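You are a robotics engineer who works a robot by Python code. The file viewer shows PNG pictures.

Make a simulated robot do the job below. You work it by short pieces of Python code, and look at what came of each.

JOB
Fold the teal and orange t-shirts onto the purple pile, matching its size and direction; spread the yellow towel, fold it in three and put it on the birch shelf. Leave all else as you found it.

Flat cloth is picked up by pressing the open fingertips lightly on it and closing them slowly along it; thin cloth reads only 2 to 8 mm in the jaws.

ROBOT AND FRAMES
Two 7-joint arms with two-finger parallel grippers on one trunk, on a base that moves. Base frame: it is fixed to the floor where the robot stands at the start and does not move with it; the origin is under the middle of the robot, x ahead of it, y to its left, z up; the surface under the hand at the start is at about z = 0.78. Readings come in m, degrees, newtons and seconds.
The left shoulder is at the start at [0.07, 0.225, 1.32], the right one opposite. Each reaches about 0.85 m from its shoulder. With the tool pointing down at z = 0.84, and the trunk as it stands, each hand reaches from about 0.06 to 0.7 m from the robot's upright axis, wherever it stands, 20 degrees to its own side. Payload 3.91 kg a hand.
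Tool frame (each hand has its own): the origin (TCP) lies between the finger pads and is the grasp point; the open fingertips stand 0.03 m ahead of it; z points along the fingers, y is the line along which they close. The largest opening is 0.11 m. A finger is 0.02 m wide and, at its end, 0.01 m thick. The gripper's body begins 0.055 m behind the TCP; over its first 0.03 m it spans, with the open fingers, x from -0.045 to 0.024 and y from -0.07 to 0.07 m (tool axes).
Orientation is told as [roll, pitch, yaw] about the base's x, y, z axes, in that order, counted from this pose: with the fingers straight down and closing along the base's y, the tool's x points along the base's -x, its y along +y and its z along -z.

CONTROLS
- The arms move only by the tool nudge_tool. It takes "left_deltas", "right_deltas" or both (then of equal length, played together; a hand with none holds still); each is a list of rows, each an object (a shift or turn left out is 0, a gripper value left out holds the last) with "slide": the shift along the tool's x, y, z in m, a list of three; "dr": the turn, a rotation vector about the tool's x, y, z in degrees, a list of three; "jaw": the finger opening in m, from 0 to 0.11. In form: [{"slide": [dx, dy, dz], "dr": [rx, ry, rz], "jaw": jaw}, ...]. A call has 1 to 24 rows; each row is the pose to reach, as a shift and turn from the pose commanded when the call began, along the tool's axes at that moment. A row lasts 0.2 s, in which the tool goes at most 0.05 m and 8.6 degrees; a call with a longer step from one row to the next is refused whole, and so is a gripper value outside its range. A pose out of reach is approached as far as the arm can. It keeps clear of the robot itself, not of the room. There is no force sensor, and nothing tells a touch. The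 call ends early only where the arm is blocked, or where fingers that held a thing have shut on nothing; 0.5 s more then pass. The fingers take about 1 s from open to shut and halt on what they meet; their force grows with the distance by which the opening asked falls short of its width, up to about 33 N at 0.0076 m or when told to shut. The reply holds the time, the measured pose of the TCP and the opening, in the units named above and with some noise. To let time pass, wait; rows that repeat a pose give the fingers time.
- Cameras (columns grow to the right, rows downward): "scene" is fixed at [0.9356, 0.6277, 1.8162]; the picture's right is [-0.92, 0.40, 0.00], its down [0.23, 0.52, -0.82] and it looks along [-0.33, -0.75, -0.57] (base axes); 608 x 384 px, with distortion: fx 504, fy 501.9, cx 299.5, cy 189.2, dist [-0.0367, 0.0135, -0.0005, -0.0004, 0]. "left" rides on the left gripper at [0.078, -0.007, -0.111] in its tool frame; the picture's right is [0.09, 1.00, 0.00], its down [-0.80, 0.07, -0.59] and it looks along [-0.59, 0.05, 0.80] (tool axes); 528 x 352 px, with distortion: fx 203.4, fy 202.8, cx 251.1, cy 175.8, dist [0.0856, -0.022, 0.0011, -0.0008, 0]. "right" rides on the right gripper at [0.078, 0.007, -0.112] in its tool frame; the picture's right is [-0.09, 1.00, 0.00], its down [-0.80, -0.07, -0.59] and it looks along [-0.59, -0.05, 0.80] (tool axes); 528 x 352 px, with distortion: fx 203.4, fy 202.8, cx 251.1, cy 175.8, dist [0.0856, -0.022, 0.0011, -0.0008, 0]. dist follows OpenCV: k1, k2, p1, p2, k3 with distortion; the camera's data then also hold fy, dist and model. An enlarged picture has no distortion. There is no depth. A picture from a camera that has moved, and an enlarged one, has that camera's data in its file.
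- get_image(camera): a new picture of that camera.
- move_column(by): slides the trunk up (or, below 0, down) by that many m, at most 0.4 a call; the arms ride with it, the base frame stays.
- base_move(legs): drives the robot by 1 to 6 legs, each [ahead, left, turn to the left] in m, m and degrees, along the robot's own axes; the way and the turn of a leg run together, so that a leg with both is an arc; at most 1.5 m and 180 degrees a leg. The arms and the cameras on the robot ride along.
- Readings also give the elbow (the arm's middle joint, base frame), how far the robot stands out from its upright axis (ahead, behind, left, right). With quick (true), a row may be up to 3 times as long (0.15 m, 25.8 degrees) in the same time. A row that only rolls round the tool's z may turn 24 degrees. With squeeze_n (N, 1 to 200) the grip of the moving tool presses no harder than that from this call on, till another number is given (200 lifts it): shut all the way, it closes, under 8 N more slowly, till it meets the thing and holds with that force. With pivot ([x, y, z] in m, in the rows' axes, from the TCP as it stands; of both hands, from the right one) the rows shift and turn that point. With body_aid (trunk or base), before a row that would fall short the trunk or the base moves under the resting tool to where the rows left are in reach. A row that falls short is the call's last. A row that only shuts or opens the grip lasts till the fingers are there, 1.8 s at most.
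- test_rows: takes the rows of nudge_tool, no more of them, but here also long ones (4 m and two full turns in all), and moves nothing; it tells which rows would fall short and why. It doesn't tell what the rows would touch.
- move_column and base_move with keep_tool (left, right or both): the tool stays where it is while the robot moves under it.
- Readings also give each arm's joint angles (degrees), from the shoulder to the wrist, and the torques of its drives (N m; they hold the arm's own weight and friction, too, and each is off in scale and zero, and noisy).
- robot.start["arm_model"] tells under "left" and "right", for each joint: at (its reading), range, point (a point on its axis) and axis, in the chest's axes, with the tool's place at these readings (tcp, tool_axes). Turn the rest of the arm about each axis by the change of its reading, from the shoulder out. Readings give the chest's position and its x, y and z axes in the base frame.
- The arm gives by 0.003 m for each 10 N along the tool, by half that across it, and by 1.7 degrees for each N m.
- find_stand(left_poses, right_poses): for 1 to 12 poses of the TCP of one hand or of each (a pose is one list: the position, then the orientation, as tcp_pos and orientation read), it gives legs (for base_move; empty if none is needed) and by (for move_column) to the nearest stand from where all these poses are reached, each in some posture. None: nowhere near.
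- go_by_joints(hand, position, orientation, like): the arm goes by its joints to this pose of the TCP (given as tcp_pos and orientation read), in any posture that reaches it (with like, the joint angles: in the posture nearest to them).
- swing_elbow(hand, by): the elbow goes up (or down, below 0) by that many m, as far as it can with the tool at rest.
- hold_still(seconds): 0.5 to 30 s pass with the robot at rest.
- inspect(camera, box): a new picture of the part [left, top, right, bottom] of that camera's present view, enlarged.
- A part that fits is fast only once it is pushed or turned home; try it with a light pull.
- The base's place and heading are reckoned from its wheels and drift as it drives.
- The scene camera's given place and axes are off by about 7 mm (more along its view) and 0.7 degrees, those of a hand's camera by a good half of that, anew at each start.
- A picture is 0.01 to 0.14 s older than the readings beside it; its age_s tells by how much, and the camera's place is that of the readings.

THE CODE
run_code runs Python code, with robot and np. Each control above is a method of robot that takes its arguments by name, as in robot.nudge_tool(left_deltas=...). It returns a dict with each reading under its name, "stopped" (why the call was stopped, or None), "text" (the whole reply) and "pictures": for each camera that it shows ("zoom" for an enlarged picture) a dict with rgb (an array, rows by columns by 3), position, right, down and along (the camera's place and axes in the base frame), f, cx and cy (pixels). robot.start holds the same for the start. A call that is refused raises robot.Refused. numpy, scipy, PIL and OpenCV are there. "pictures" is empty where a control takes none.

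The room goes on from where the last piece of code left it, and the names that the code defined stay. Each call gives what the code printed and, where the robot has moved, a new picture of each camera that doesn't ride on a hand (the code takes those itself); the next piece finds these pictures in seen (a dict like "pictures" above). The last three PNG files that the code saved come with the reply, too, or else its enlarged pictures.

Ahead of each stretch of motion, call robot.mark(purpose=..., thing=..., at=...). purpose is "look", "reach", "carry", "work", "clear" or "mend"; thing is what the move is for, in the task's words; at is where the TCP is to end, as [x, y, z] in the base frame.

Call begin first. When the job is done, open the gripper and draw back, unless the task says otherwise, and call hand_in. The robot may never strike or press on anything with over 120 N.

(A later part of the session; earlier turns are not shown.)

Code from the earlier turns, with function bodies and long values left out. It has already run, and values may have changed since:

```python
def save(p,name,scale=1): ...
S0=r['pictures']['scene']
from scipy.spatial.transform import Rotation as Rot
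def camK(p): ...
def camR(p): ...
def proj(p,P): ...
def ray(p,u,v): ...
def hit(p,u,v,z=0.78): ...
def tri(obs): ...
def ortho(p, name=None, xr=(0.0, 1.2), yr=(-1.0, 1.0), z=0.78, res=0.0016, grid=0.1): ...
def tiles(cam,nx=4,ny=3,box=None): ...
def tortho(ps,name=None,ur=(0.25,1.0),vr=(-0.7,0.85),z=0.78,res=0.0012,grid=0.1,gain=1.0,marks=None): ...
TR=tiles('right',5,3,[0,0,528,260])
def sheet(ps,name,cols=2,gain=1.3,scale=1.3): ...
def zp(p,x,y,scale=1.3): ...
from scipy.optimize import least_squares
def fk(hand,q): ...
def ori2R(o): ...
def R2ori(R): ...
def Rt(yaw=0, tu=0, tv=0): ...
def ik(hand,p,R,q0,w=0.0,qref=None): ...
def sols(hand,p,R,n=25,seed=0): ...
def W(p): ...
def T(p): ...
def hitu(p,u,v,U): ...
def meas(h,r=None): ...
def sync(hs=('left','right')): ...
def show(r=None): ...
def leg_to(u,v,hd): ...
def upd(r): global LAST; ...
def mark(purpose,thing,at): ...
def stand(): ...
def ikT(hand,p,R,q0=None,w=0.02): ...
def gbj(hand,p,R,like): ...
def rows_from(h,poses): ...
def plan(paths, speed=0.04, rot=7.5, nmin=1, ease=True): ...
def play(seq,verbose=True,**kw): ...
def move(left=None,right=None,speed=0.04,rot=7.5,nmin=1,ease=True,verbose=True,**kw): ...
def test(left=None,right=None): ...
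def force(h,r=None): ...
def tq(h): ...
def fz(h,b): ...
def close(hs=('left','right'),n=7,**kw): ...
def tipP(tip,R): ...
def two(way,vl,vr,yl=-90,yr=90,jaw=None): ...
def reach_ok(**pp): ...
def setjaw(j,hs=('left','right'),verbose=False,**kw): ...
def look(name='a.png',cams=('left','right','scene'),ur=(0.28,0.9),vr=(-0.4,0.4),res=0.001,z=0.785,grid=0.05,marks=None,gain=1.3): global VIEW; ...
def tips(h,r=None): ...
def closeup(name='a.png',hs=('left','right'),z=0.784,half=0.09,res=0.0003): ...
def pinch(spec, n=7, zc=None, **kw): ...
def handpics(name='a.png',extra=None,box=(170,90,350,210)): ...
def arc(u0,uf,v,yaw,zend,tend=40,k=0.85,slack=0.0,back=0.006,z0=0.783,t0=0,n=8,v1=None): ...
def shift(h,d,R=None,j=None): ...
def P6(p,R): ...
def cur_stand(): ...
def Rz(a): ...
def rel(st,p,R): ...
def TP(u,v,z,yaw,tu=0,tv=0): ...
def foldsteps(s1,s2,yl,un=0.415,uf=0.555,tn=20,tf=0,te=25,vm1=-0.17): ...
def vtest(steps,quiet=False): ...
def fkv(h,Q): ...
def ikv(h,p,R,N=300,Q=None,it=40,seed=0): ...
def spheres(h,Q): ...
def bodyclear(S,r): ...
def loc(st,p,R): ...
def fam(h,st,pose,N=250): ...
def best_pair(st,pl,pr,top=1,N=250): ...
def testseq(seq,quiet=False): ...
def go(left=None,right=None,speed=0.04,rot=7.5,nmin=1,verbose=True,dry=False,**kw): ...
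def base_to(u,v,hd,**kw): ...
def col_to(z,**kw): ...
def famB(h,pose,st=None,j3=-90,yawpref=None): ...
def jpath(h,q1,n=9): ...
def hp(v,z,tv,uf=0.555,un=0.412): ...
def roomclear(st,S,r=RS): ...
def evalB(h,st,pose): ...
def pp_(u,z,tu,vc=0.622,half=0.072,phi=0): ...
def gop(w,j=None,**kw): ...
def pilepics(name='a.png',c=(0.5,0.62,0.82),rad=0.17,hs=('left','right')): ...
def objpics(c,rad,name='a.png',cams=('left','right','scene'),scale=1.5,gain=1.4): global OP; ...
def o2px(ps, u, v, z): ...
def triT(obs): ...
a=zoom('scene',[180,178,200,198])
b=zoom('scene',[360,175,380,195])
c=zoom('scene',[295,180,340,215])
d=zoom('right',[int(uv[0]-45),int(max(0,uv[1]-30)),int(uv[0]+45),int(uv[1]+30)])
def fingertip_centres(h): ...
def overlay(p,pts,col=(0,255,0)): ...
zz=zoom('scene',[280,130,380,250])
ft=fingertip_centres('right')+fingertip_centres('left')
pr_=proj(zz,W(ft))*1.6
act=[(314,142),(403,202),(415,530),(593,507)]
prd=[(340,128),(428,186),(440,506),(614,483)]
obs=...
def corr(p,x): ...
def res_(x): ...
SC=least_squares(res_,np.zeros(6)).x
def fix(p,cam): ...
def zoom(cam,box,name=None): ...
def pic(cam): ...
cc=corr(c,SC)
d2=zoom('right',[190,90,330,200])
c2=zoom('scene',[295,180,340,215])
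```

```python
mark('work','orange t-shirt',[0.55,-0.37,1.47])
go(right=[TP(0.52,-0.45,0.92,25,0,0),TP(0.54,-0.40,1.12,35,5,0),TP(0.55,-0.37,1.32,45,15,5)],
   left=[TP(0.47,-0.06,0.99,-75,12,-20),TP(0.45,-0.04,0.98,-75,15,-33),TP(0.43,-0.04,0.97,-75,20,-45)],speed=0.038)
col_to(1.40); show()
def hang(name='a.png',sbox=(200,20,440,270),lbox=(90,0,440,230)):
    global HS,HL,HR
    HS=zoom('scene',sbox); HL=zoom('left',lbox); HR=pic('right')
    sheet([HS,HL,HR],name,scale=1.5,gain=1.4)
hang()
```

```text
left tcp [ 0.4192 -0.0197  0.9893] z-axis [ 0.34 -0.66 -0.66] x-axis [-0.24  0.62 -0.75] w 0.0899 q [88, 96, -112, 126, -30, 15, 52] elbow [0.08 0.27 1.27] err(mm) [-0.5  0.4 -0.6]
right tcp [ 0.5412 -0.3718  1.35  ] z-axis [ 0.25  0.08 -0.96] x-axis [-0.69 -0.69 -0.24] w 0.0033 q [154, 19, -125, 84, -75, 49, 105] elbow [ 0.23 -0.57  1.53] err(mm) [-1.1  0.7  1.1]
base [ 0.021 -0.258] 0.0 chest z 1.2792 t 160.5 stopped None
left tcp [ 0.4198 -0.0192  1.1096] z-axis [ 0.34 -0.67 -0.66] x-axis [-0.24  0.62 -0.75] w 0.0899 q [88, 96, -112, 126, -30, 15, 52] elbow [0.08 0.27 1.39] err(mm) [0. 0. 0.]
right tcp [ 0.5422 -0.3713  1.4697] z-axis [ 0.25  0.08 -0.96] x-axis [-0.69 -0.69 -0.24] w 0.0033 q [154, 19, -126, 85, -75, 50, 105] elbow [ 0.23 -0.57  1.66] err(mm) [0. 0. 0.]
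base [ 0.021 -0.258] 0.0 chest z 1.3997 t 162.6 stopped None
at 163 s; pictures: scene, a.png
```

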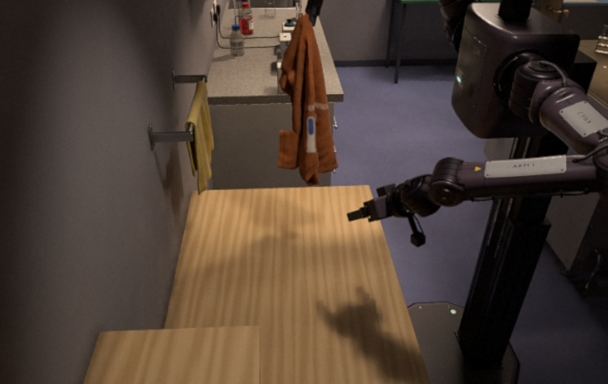

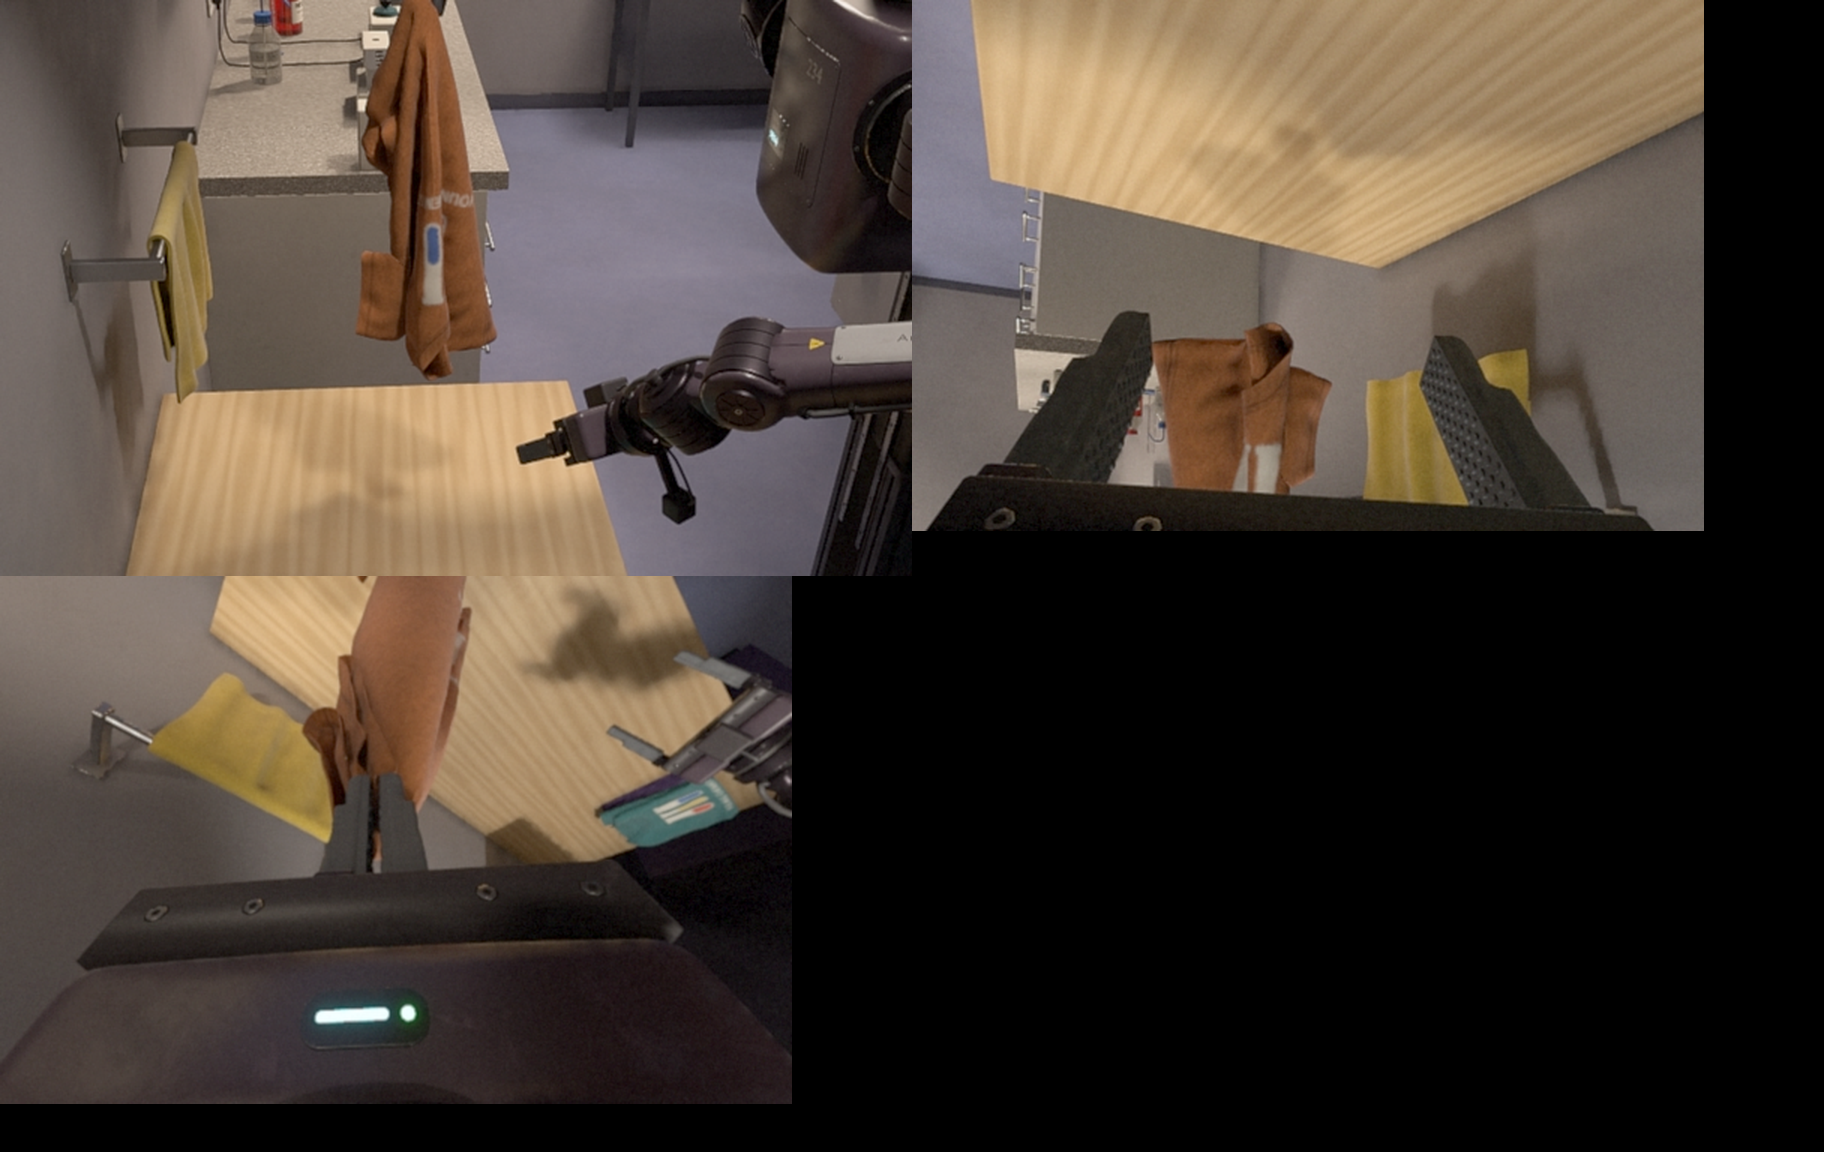

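```python
A1=zoom('scene',[265,0,345,70]); A2=zoom('scene',[265,50,345,125]); A3=zoom('scene',[265,115,345,192]); A4=zoom('right',[180,20,330,170]); A5=zoom('left',[180,120,300,225])
sheet([A1,A2,A3,A4,A5],'a.png',scale=1.3,gain=1.5,cols=2)
```

```text
at 164 s; pictures: a.png
```

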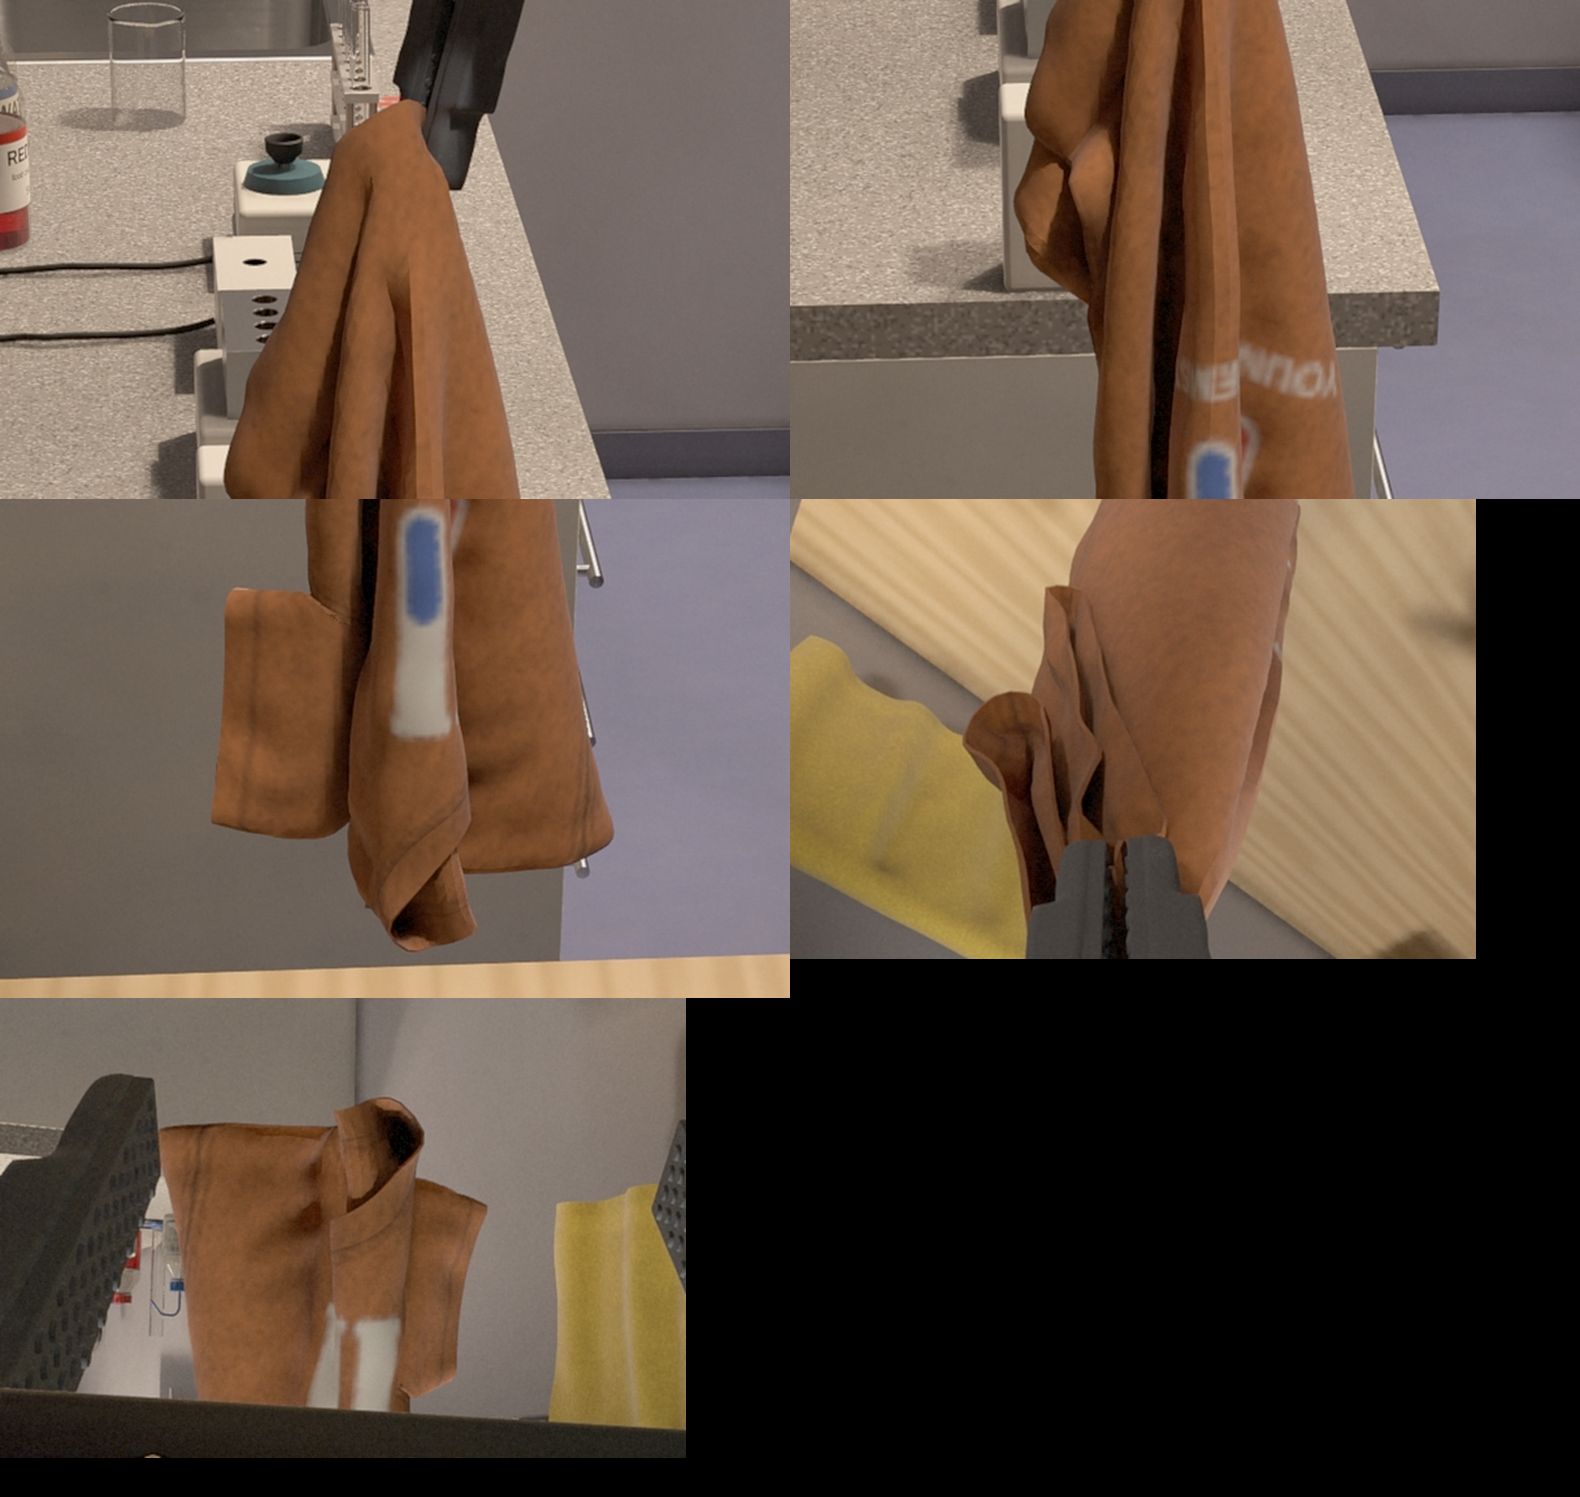

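```python
print('collar',triT([(A3,420/1.3,451/1.3),(A5,385/1.3,100/1.3)]))
print('near shoulder',triT([(A3,612/1.3,345/1.3),(A5,160/1.3,130/1.3)]))
print('far cuff',triT([(A3,213/1.3,324/1.3),(A5,486/1.3,207/1.3)]),triT([(A3,228/1.3,92/1.3),(A5,455/1.3,378/1.3)]))
s1=(0.10,-0.33,40,1.34)
Lh=(s1,TP(0.30,0.10,0.97,-35,20,-25))
st=[(s1,TP(0.27,0.11,0.98,-35,30,-25),TP(0.57,-0.40,1.36,45,10,0)),(s1,None,TP(0.60,-0.45,1.30,45,5,0)),(s1,None,TP(0.60,-0.25,1.08,45,0,-10)),(s1,None,TP(0.60,0.04,0.81,45,0,-15))]
vtest(st)
```

```text
collar (array([ 0.5517, -0.2779,  1.0169]), array([0.0001, 0.0001]))
near shoulder (array([ 0.4588, -0.3403,  1.0307]), array([0.0003, 0.0003]))
far cuff (array([ 0.6419, -0.3236,  1.0577]), array([0., 0.])) (array([ 0.6347, -0.3481,  1.1583]), array([0.0031, 0.0031]))
right : row 1, 2, 3, 4 (row 1: joint 1, 5 at its end (1 is at the shoulder); short by 0.178 m and 22.0 degrees; the last pose is in reach with the trunk moved by -0.15 m
at 164 s; pictures: scene
```

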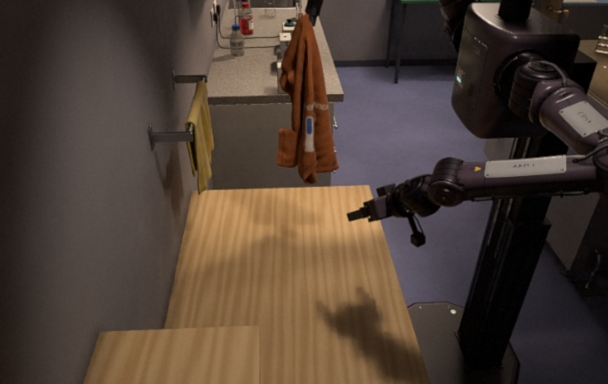

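```python
for s1 in ((0.10,-0.30,40,1.33),(0.06,-0.27,35,1.33),(0.08,-0.22,30,1.33),(0.08,-0.2,15,1.33)):
    s0=cur_stand(); s0[3]=1.33
    st=[(s0,TP(0.40,0.0,1.0,-70,20,-30),TP(0.60,-0.43,1.235,45,10,0)),(s1,None,TP(0.60,-0.43,1.235,45,10,0)),(s1,None,TP(0.60,-0.25,1.06,45,5,-5)),(s1,None,TP(0.60,0.0,0.81,45,5,-10))]
    print(s1,end=' '); vtest(st)
```

```text
(0.1, -0.3, 40, 1.33) right : row 2, 3 (row 2: joint 1, 3, 5 at its end (1 is at the shoulder); short by 0.149 m and 16.0 degrees
(0.06, -0.27, 35, 1.33) right : row 2, 3, 4 (row 2: joint 3, 5 at its end (1 is at the shoulder); short by 0.129 m and 13.0 degrees
(0.08, -0.22, 30, 1.33) right : row 2, 3 (row 2: joint 3, 5 at its end (1 is at the shoulder); short by 0.133 m and 12.0 degrees
(0.08, -0.2, 15, 1.33) right : row 2, 4 (row 2: joint 3, 5 at its end (1 is at the shoulder); short by 0.005 m and 0.0 degrees; no clear posture reaches the last pose from here; it does with the base 0.1 m ahead and 0.0 to the left; it does with the tool turned by [12.0, -8.0, 1.0] degrees about the base axes
at 164 s; pictures: scene
```

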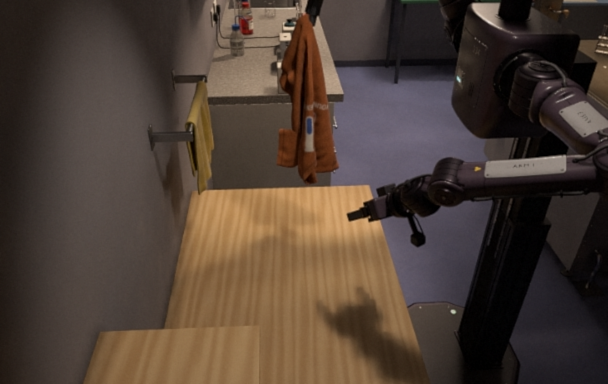

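```python
mark('work','orange t-shirt',[0.36,-0.31,0.84])
col_to(1.31)
R_=[TP(0.66,-0.32,1.28,95,25,0),TP(0.76,-0.31,1.235,132,32,0),TP(0.72,-0.31,1.185,135,32,0),TP(0.55,-0.31,1.0,135,28,0),TP(0.42,-0.31,0.86,135,22,0),TP(0.365,-0.31,0.815,135,20,0)]
L_=[TP(0.43,0.0,0.98,-80,15,-33),TP(0.44,0.01,0.99,-85,12,-25),TP(0.44,0.01,0.99,-85,12,-24),TP(0.45,0.0,1.0,-88,10,-18),TP(0.46,-0.01,1.0,-90,10,-14),TP(0.46,-0.02,1.0,-90,10,-12)]
go(right=R_,left=L_,speed=0.035)
look(ur=(0.28,0.95),vr=(-0.62,0.0),cams=('left','scene'),z=0.79,res=0.0008)
```

```text
left tcp [ 0.4546 -0.0143  1.0282] z-axis [ 0.17 -0.21 -0.96] x-axis [-0.    0.98 -0.21] w 0.0899 q [98, 71, -104, 121, -67, -1, 51] elbow [0.21 0.24 1.32] err(mm) [-0.2 -0.5 -0.7]
right tcp [ 0.3579 -0.3116  0.8416] z-axis [ 0.35  0.   -0.94] x-axis [ 0.67 -0.7   0.24] w 0.0033 q [82, 12, -130, 112, -56, -42, 52] elbow [ 0.38 -0.53  1.26] err(mm) [ 3.1 -1.6 -1.6]
base [ 0.021 -0.258] 0.0 chest z 1.3098 t 173.4 stopped None
at 173 s; pictures: scene, a.png
```

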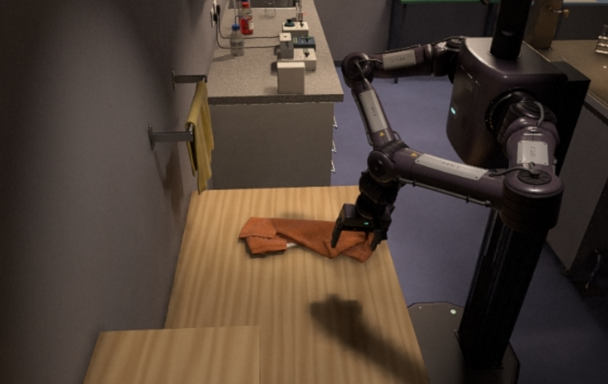

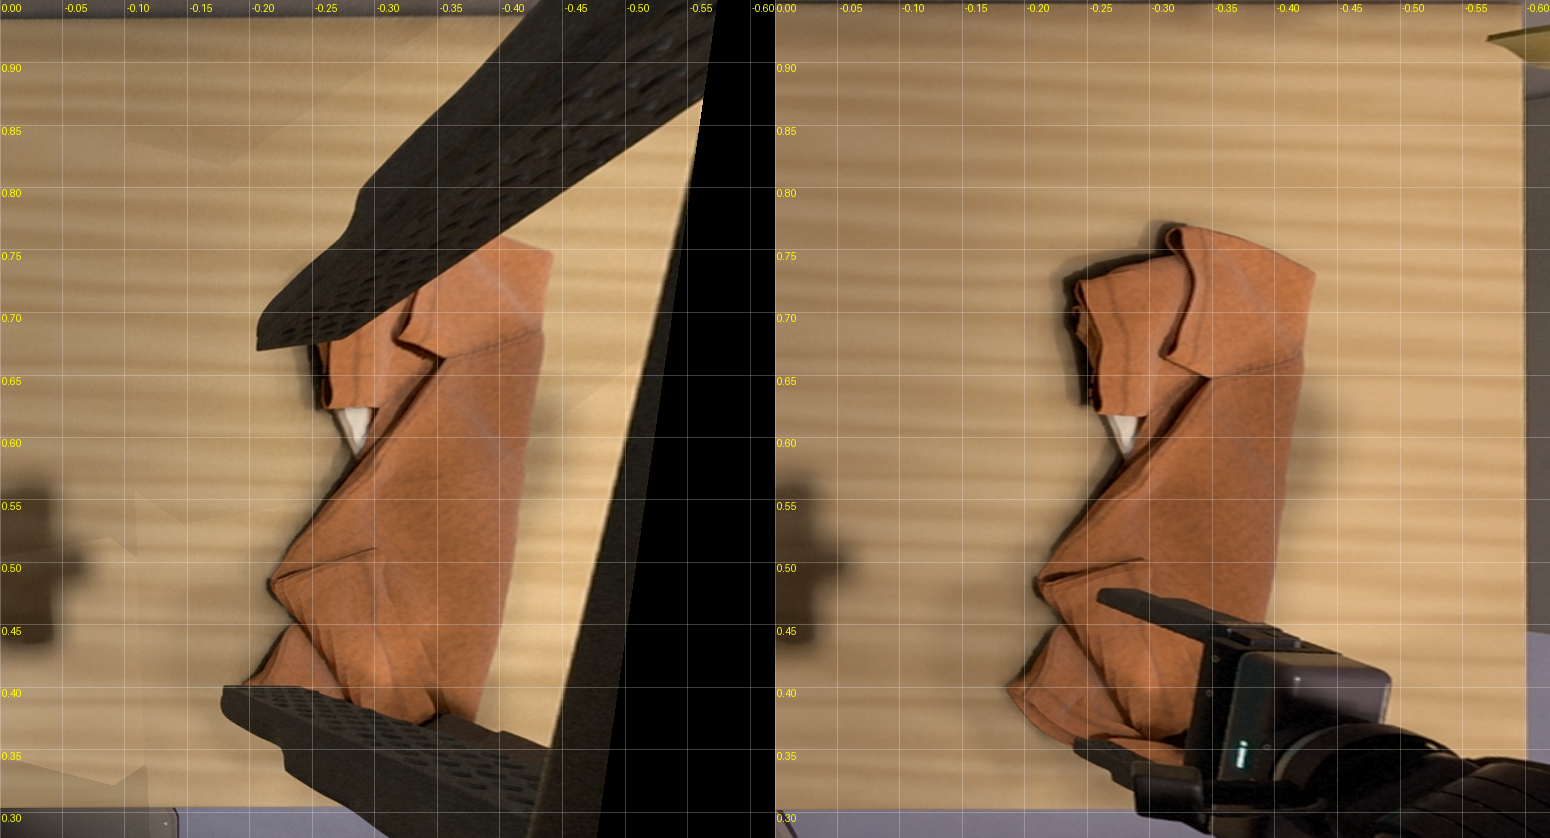

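```python
mark('clear','orange t-shirt',[0.45,-0.38,0.97])
go(right=[shift('right',[0,0,0.002],None,0.03)],nmin=3,verbose=False)
go(right=[TP(0.35,-0.312,0.86,133,18,0)+(0.04,),TP(0.42,-0.37,0.94,95,5,0)+(0.09,)],left=[TP(0.46,-0.04,0.98,-90,10,-12)+(0.09,),TP(0.47,-0.10,0.94,-90,0,-8)+(0.10,)])
look(ur=(0.30,0.80),vr=(-0.50,-0.10),cams=('left','right'),z=0.795,res=0.0005)
look('b.png',ur=(0.30,0.80),vr=(-0.50,-0.10),cams=('scene',),z=0.795,res=0.0005)
```

```text
left tcp [ 0.4702 -0.0961  0.9679] z-axis [ 0.   -0.14 -0.99] x-axis [-0.    0.99 -0.14] w 0.0999 q [90, 46, -105, 106, -68, 0, 59] elbow [0.31 0.17 1.31] err(mm) [ 0.2 -0.3 -1.8]
right tcp [ 0.4205 -0.3717  0.9688] z-axis [ 0.09 -0.   -1.  ] x-axis [ 0.09 -1.    0.01] w 0.0899 q [95, 35, -111, 117, -71, -10, 75] elbow [ 0.35 -0.64  1.32] err(mm) [ 3.1 -1.7 -1.1]
base [ 0.021 -0.258] 0.0 chest z 1.3108 t 177.4 stopped None
at 177 s; pictures: scene, a.png, b.png
```

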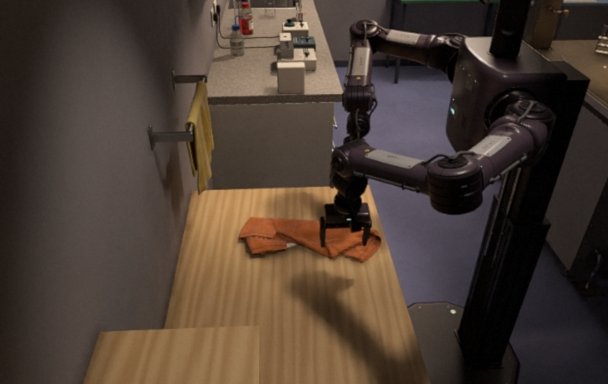

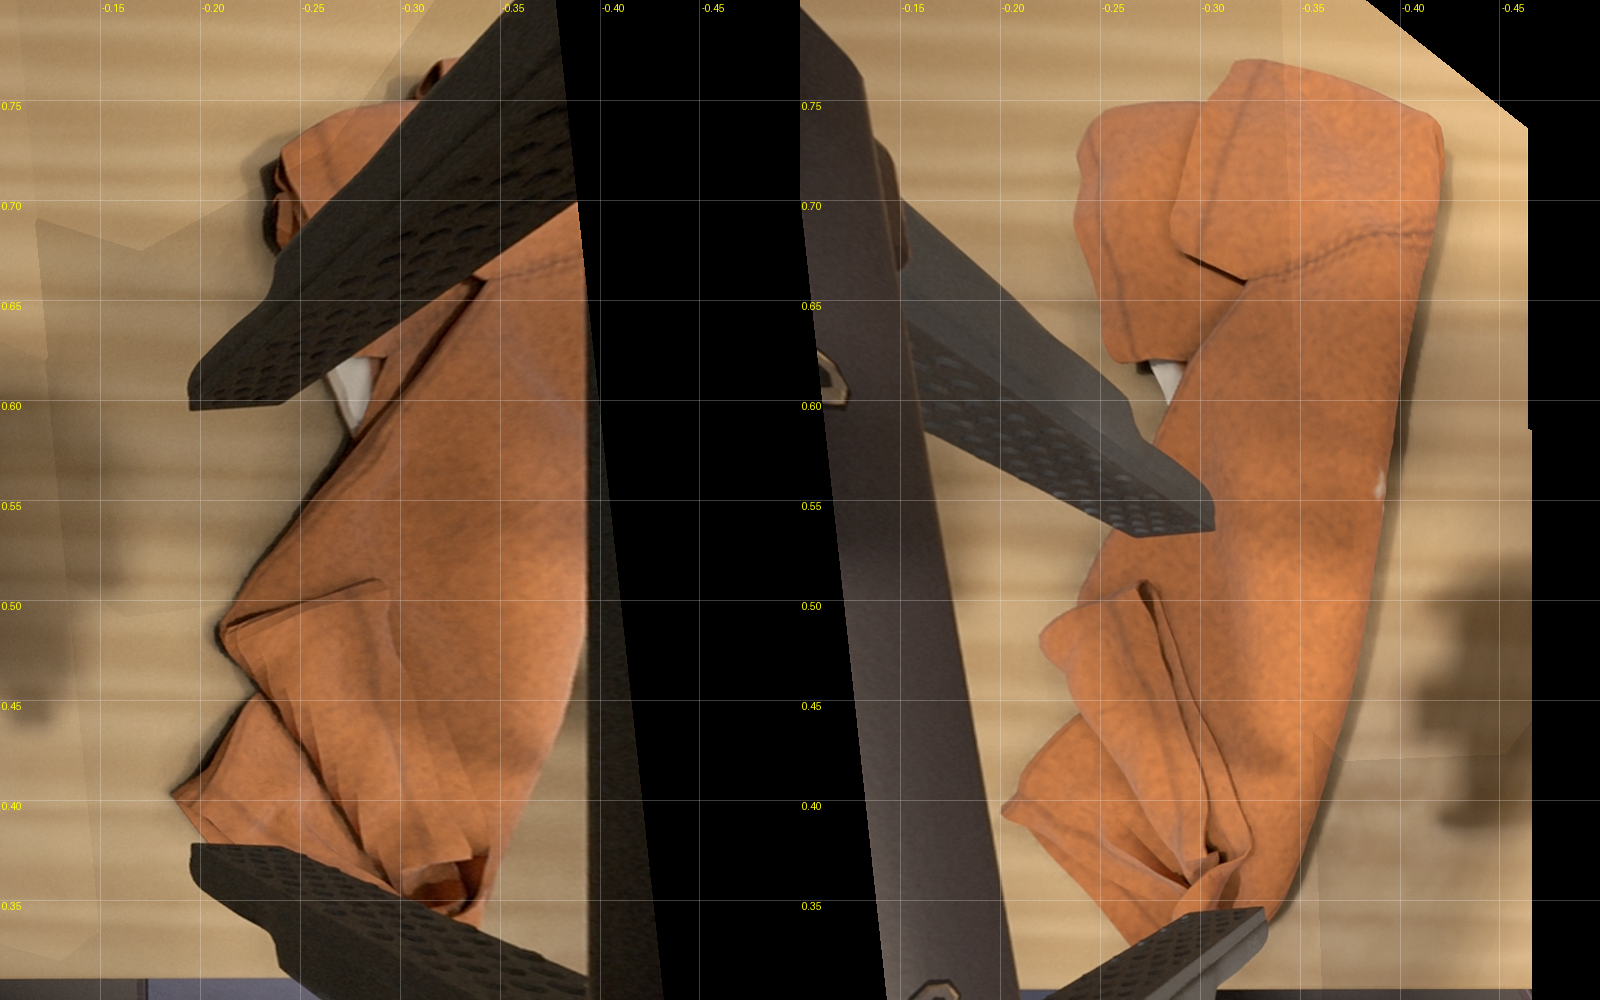

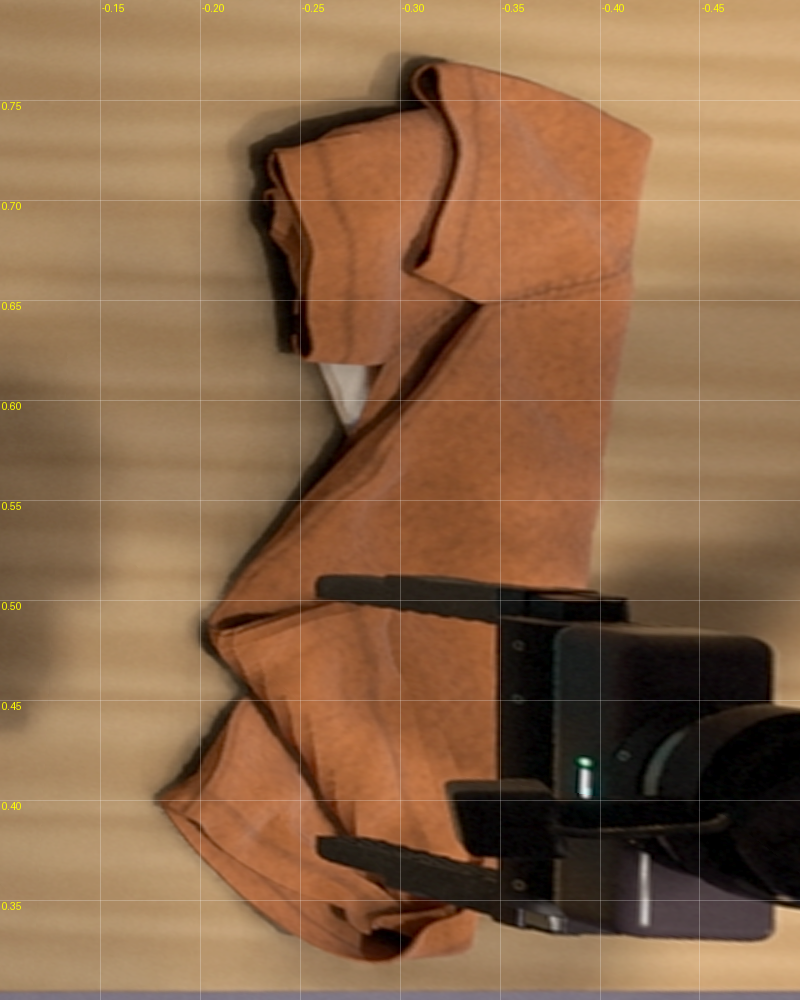

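```python
def zat(cam,P,half=30):
    p=pic(cam); H,Wd=p['rgb'].shape[:2]; uv=proj(p,W(P))[0]
    return zoom(cam,[max(0,uv[0]-half*1.5),max(0,uv[1]-half),min(Wd,uv[0]+half*1.5),min(H,uv[1]+half)])
B1=zat('left',[0.49,-0.28,0.81],24); B2=zat('right',[0.49,-0.28,0.81],24); B3=zat('left',[0.40,-0.21,0.79],28); B4=zat('right',[0.39,-0.22,0.79],24); B5=zat('scene',[0.39,-0.22,0.79],14)
sheet([B1,B2,B3,B4,B5],'a.png',scale=1.3,gain=1.2)
```

```text
at 177 s; pictures: a.png
```

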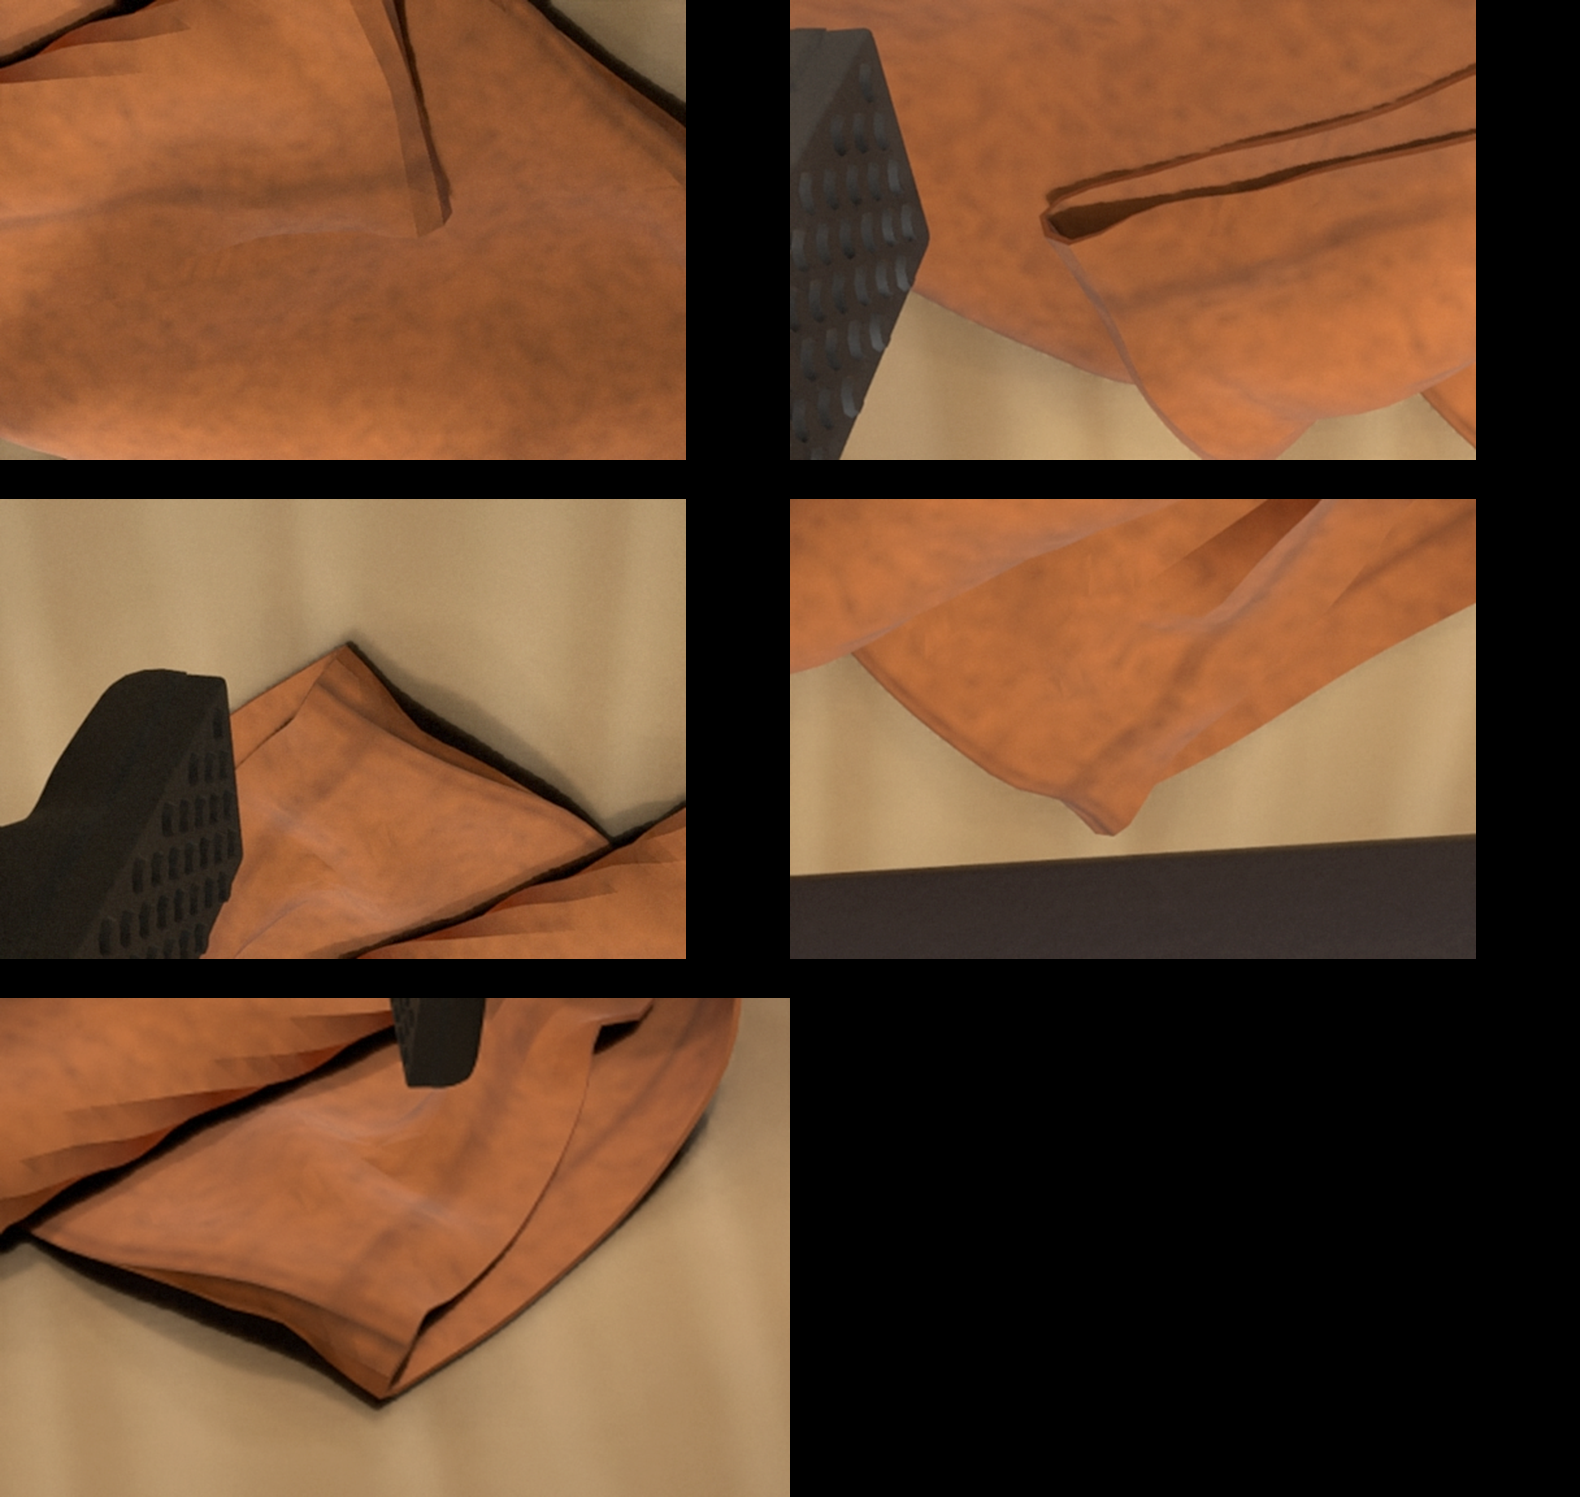

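```python
k=1.3
print('A top',triT([(B1,418/k,236/k),(B2,280/k,242/k)]),'A low',triT([(B1,450/k,205/k),(B2,257/k,210/k)]))
print('A fold',triT([(B1,352/k,0/k),(B2,385/k,420/k)]))
print('B tip',T(hit(B3,346/k,149/k,0.784)),T(hit(B5,382/k,400/k,0.784)),'B ridge',triT([(B4,320/k,335/k),(B5,425/k,315/k)]))
print('B side',T(hit(B3,612/k,342/k,0.786)),'B hem',T(hit(B3,230/k,218/k,0.783)))
```

```text
A top (array([ 0.502 , -0.2775,  0.8102]), array([0.0014, 0.0014])) A low (array([ 0.5085, -0.2778,  0.8009]), array([0.0016, 0.0016]))
A fold (array([ 0.4876, -0.2315,  0.7969]), array([0.0018, 0.0018]))
B tip [ 0.40031078 -0.19369318  0.784     ] [ 0.39679073 -0.18992335  0.784     ] B ridge (array([ 0.3913, -0.199 ,  0.7945]), array([0.0025, 0.0025]))
B side [ 0.45473978 -0.23589611  0.786     ] B hem [ 0.37521581 -0.21340571  0.783     ]
at 177 s; pictures: none, as the robot has not moved
```

```python
mark('reach','orange t-shirt',[0.491,-0.270,0.832])
go(right=[TP(0.475,-0.30,0.88,135,0,0)+(0.055,),TP(0.491,-0.270,0.828,153,0,0)+(0.048,)],left=[TP(0.42,-0.07,0.93,-115,0,-8)+(0.07,),TP(0.39,-0.06,0.91,-135,0,-8)+(0.045,)])
d2=zoom('right',[190,90,330,200])
closeup('b.png',hs=('right',),z=0.805,half=0.05,res=0.00015)
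sheet([d2,zat('left',[0.49,-0.27,0.81],26)],'a.png',scale=1.5,gain=1.5)
```

```text
left tcp [ 0.3906 -0.0555  0.9385] z-axis [-0.   -0.14 -0.99] x-axis [ 0.71  0.7  -0.1 ] w 0.0448 q [91, 59, -115, 121, -62, -7, 14] elbow [0.26 0.21 1.31] err(mm) [ 0.6  0.3 -1.2]
right tcp [ 0.4945 -0.2705  0.8568] z-axis [ 0.  0. -1.] x-axis [ 0.89 -0.45  0.  ] w 0.0481 q [86, 5, -123, 77, -56, 3, 11] elbow [ 0.39 -0.49  1.28] err(mm) [ 3.5 -0.5 -1.2]
base [ 0.021 -0.258] 0.0 chest z 1.31 t 179.9 stopped None
at 180 s; pictures: scene, b.png, a.png
```

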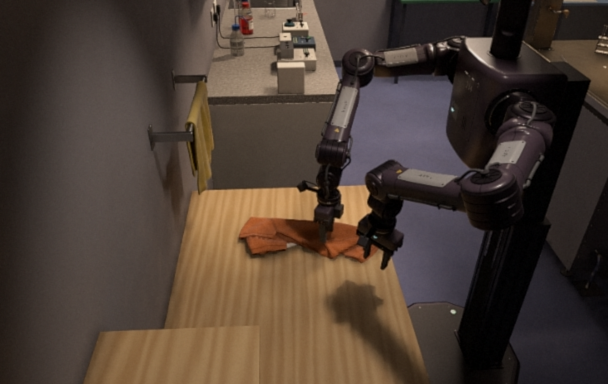

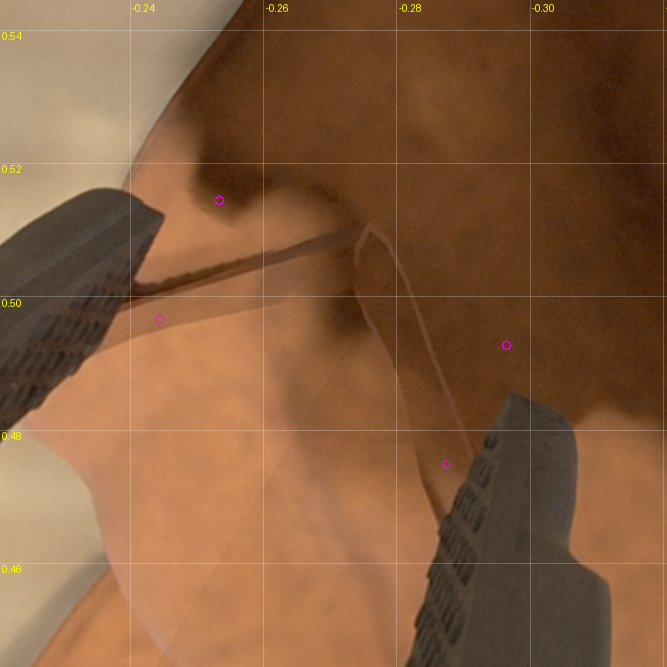

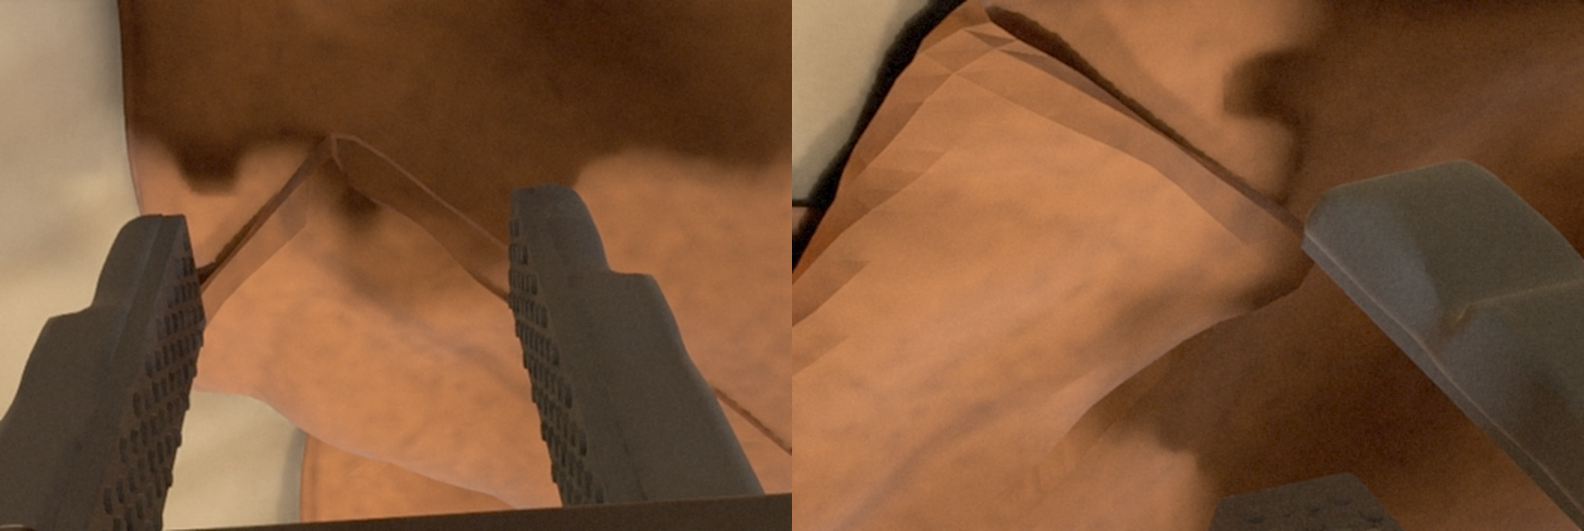

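```python
sync()
go(right=[TP(0.493,-0.271,0.8008,153,0,0)],speed=0.012,verbose=False)
pinch({'right':None},n=6)
mark('work','orange t-shirt',[0.42,-0.45,0.93])
go(right=[TP(0.485,-0.28,0.85,150,0,0),TP(0.45,-0.36,0.91,125,0,0),TP(0.42,-0.45,0.91,100,0,0)],speed=0.03)
look(ur=(0.28,0.82),vr=(-0.56,-0.10),cams=('left','scene'),z=0.787,res=0.0006)
sheet([zoom('right',[150,40,370,200]),zoom('scene',[230,180,400,280])],'b.png',scale=1.4)
```

```text
left tcp [ 0.3907 -0.0554  0.9383] z-axis [-0.   -0.14 -0.99] x-axis [ 0.71  0.7  -0.1 ] w 0.0448 q [91, 59, -115, 121, -62, -7, 14] elbow [0.26 0.21 1.31] err(mm) [ 0.1  0.1 -0.2]
right tcp [ 0.4934 -0.2713  0.8306] z-axis [-0. -0. -1.] x-axis [ 0.89 -0.46  0.  ] w 0.0030 q [83, 3, -125, 73, -55, 3, 10] elbow [ 0.39 -0.48  1.26] err(mm) [ 0.4 -0.3 -0.2]
base [ 0.021 -0.258] 0.0 chest z 1.31 t 184.7 stopped None
left tcp [ 0.3907 -0.0565  0.9385] z-axis [-0.01 -0.14 -0.99] x-axis [ 0.71  0.7  -0.1 ] w 0.0448 q [91, 59, -115, 121, -62, -7, 14] elbow [0.26 0.21 1.31] err(mm) [ 0.  -0.9  0. ]
right tcp [ 0.4198 -0.4509  0.9406] z-axis [-0.   -0.01 -1.  ] x-axis [ 0.18 -0.98  0.01] w 0.0026 q [96, 47, -118, 115, -67, -7, 56] elbow [ 0.31 -0.69  1.32] err(mm) [-0.2 -0.9  0.6]
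base [ 0.021 -0.258] 0.0 chest z 1.3096 t 187.2 stopped None
at 188 s; pictures: scene, a.png, b.png
```

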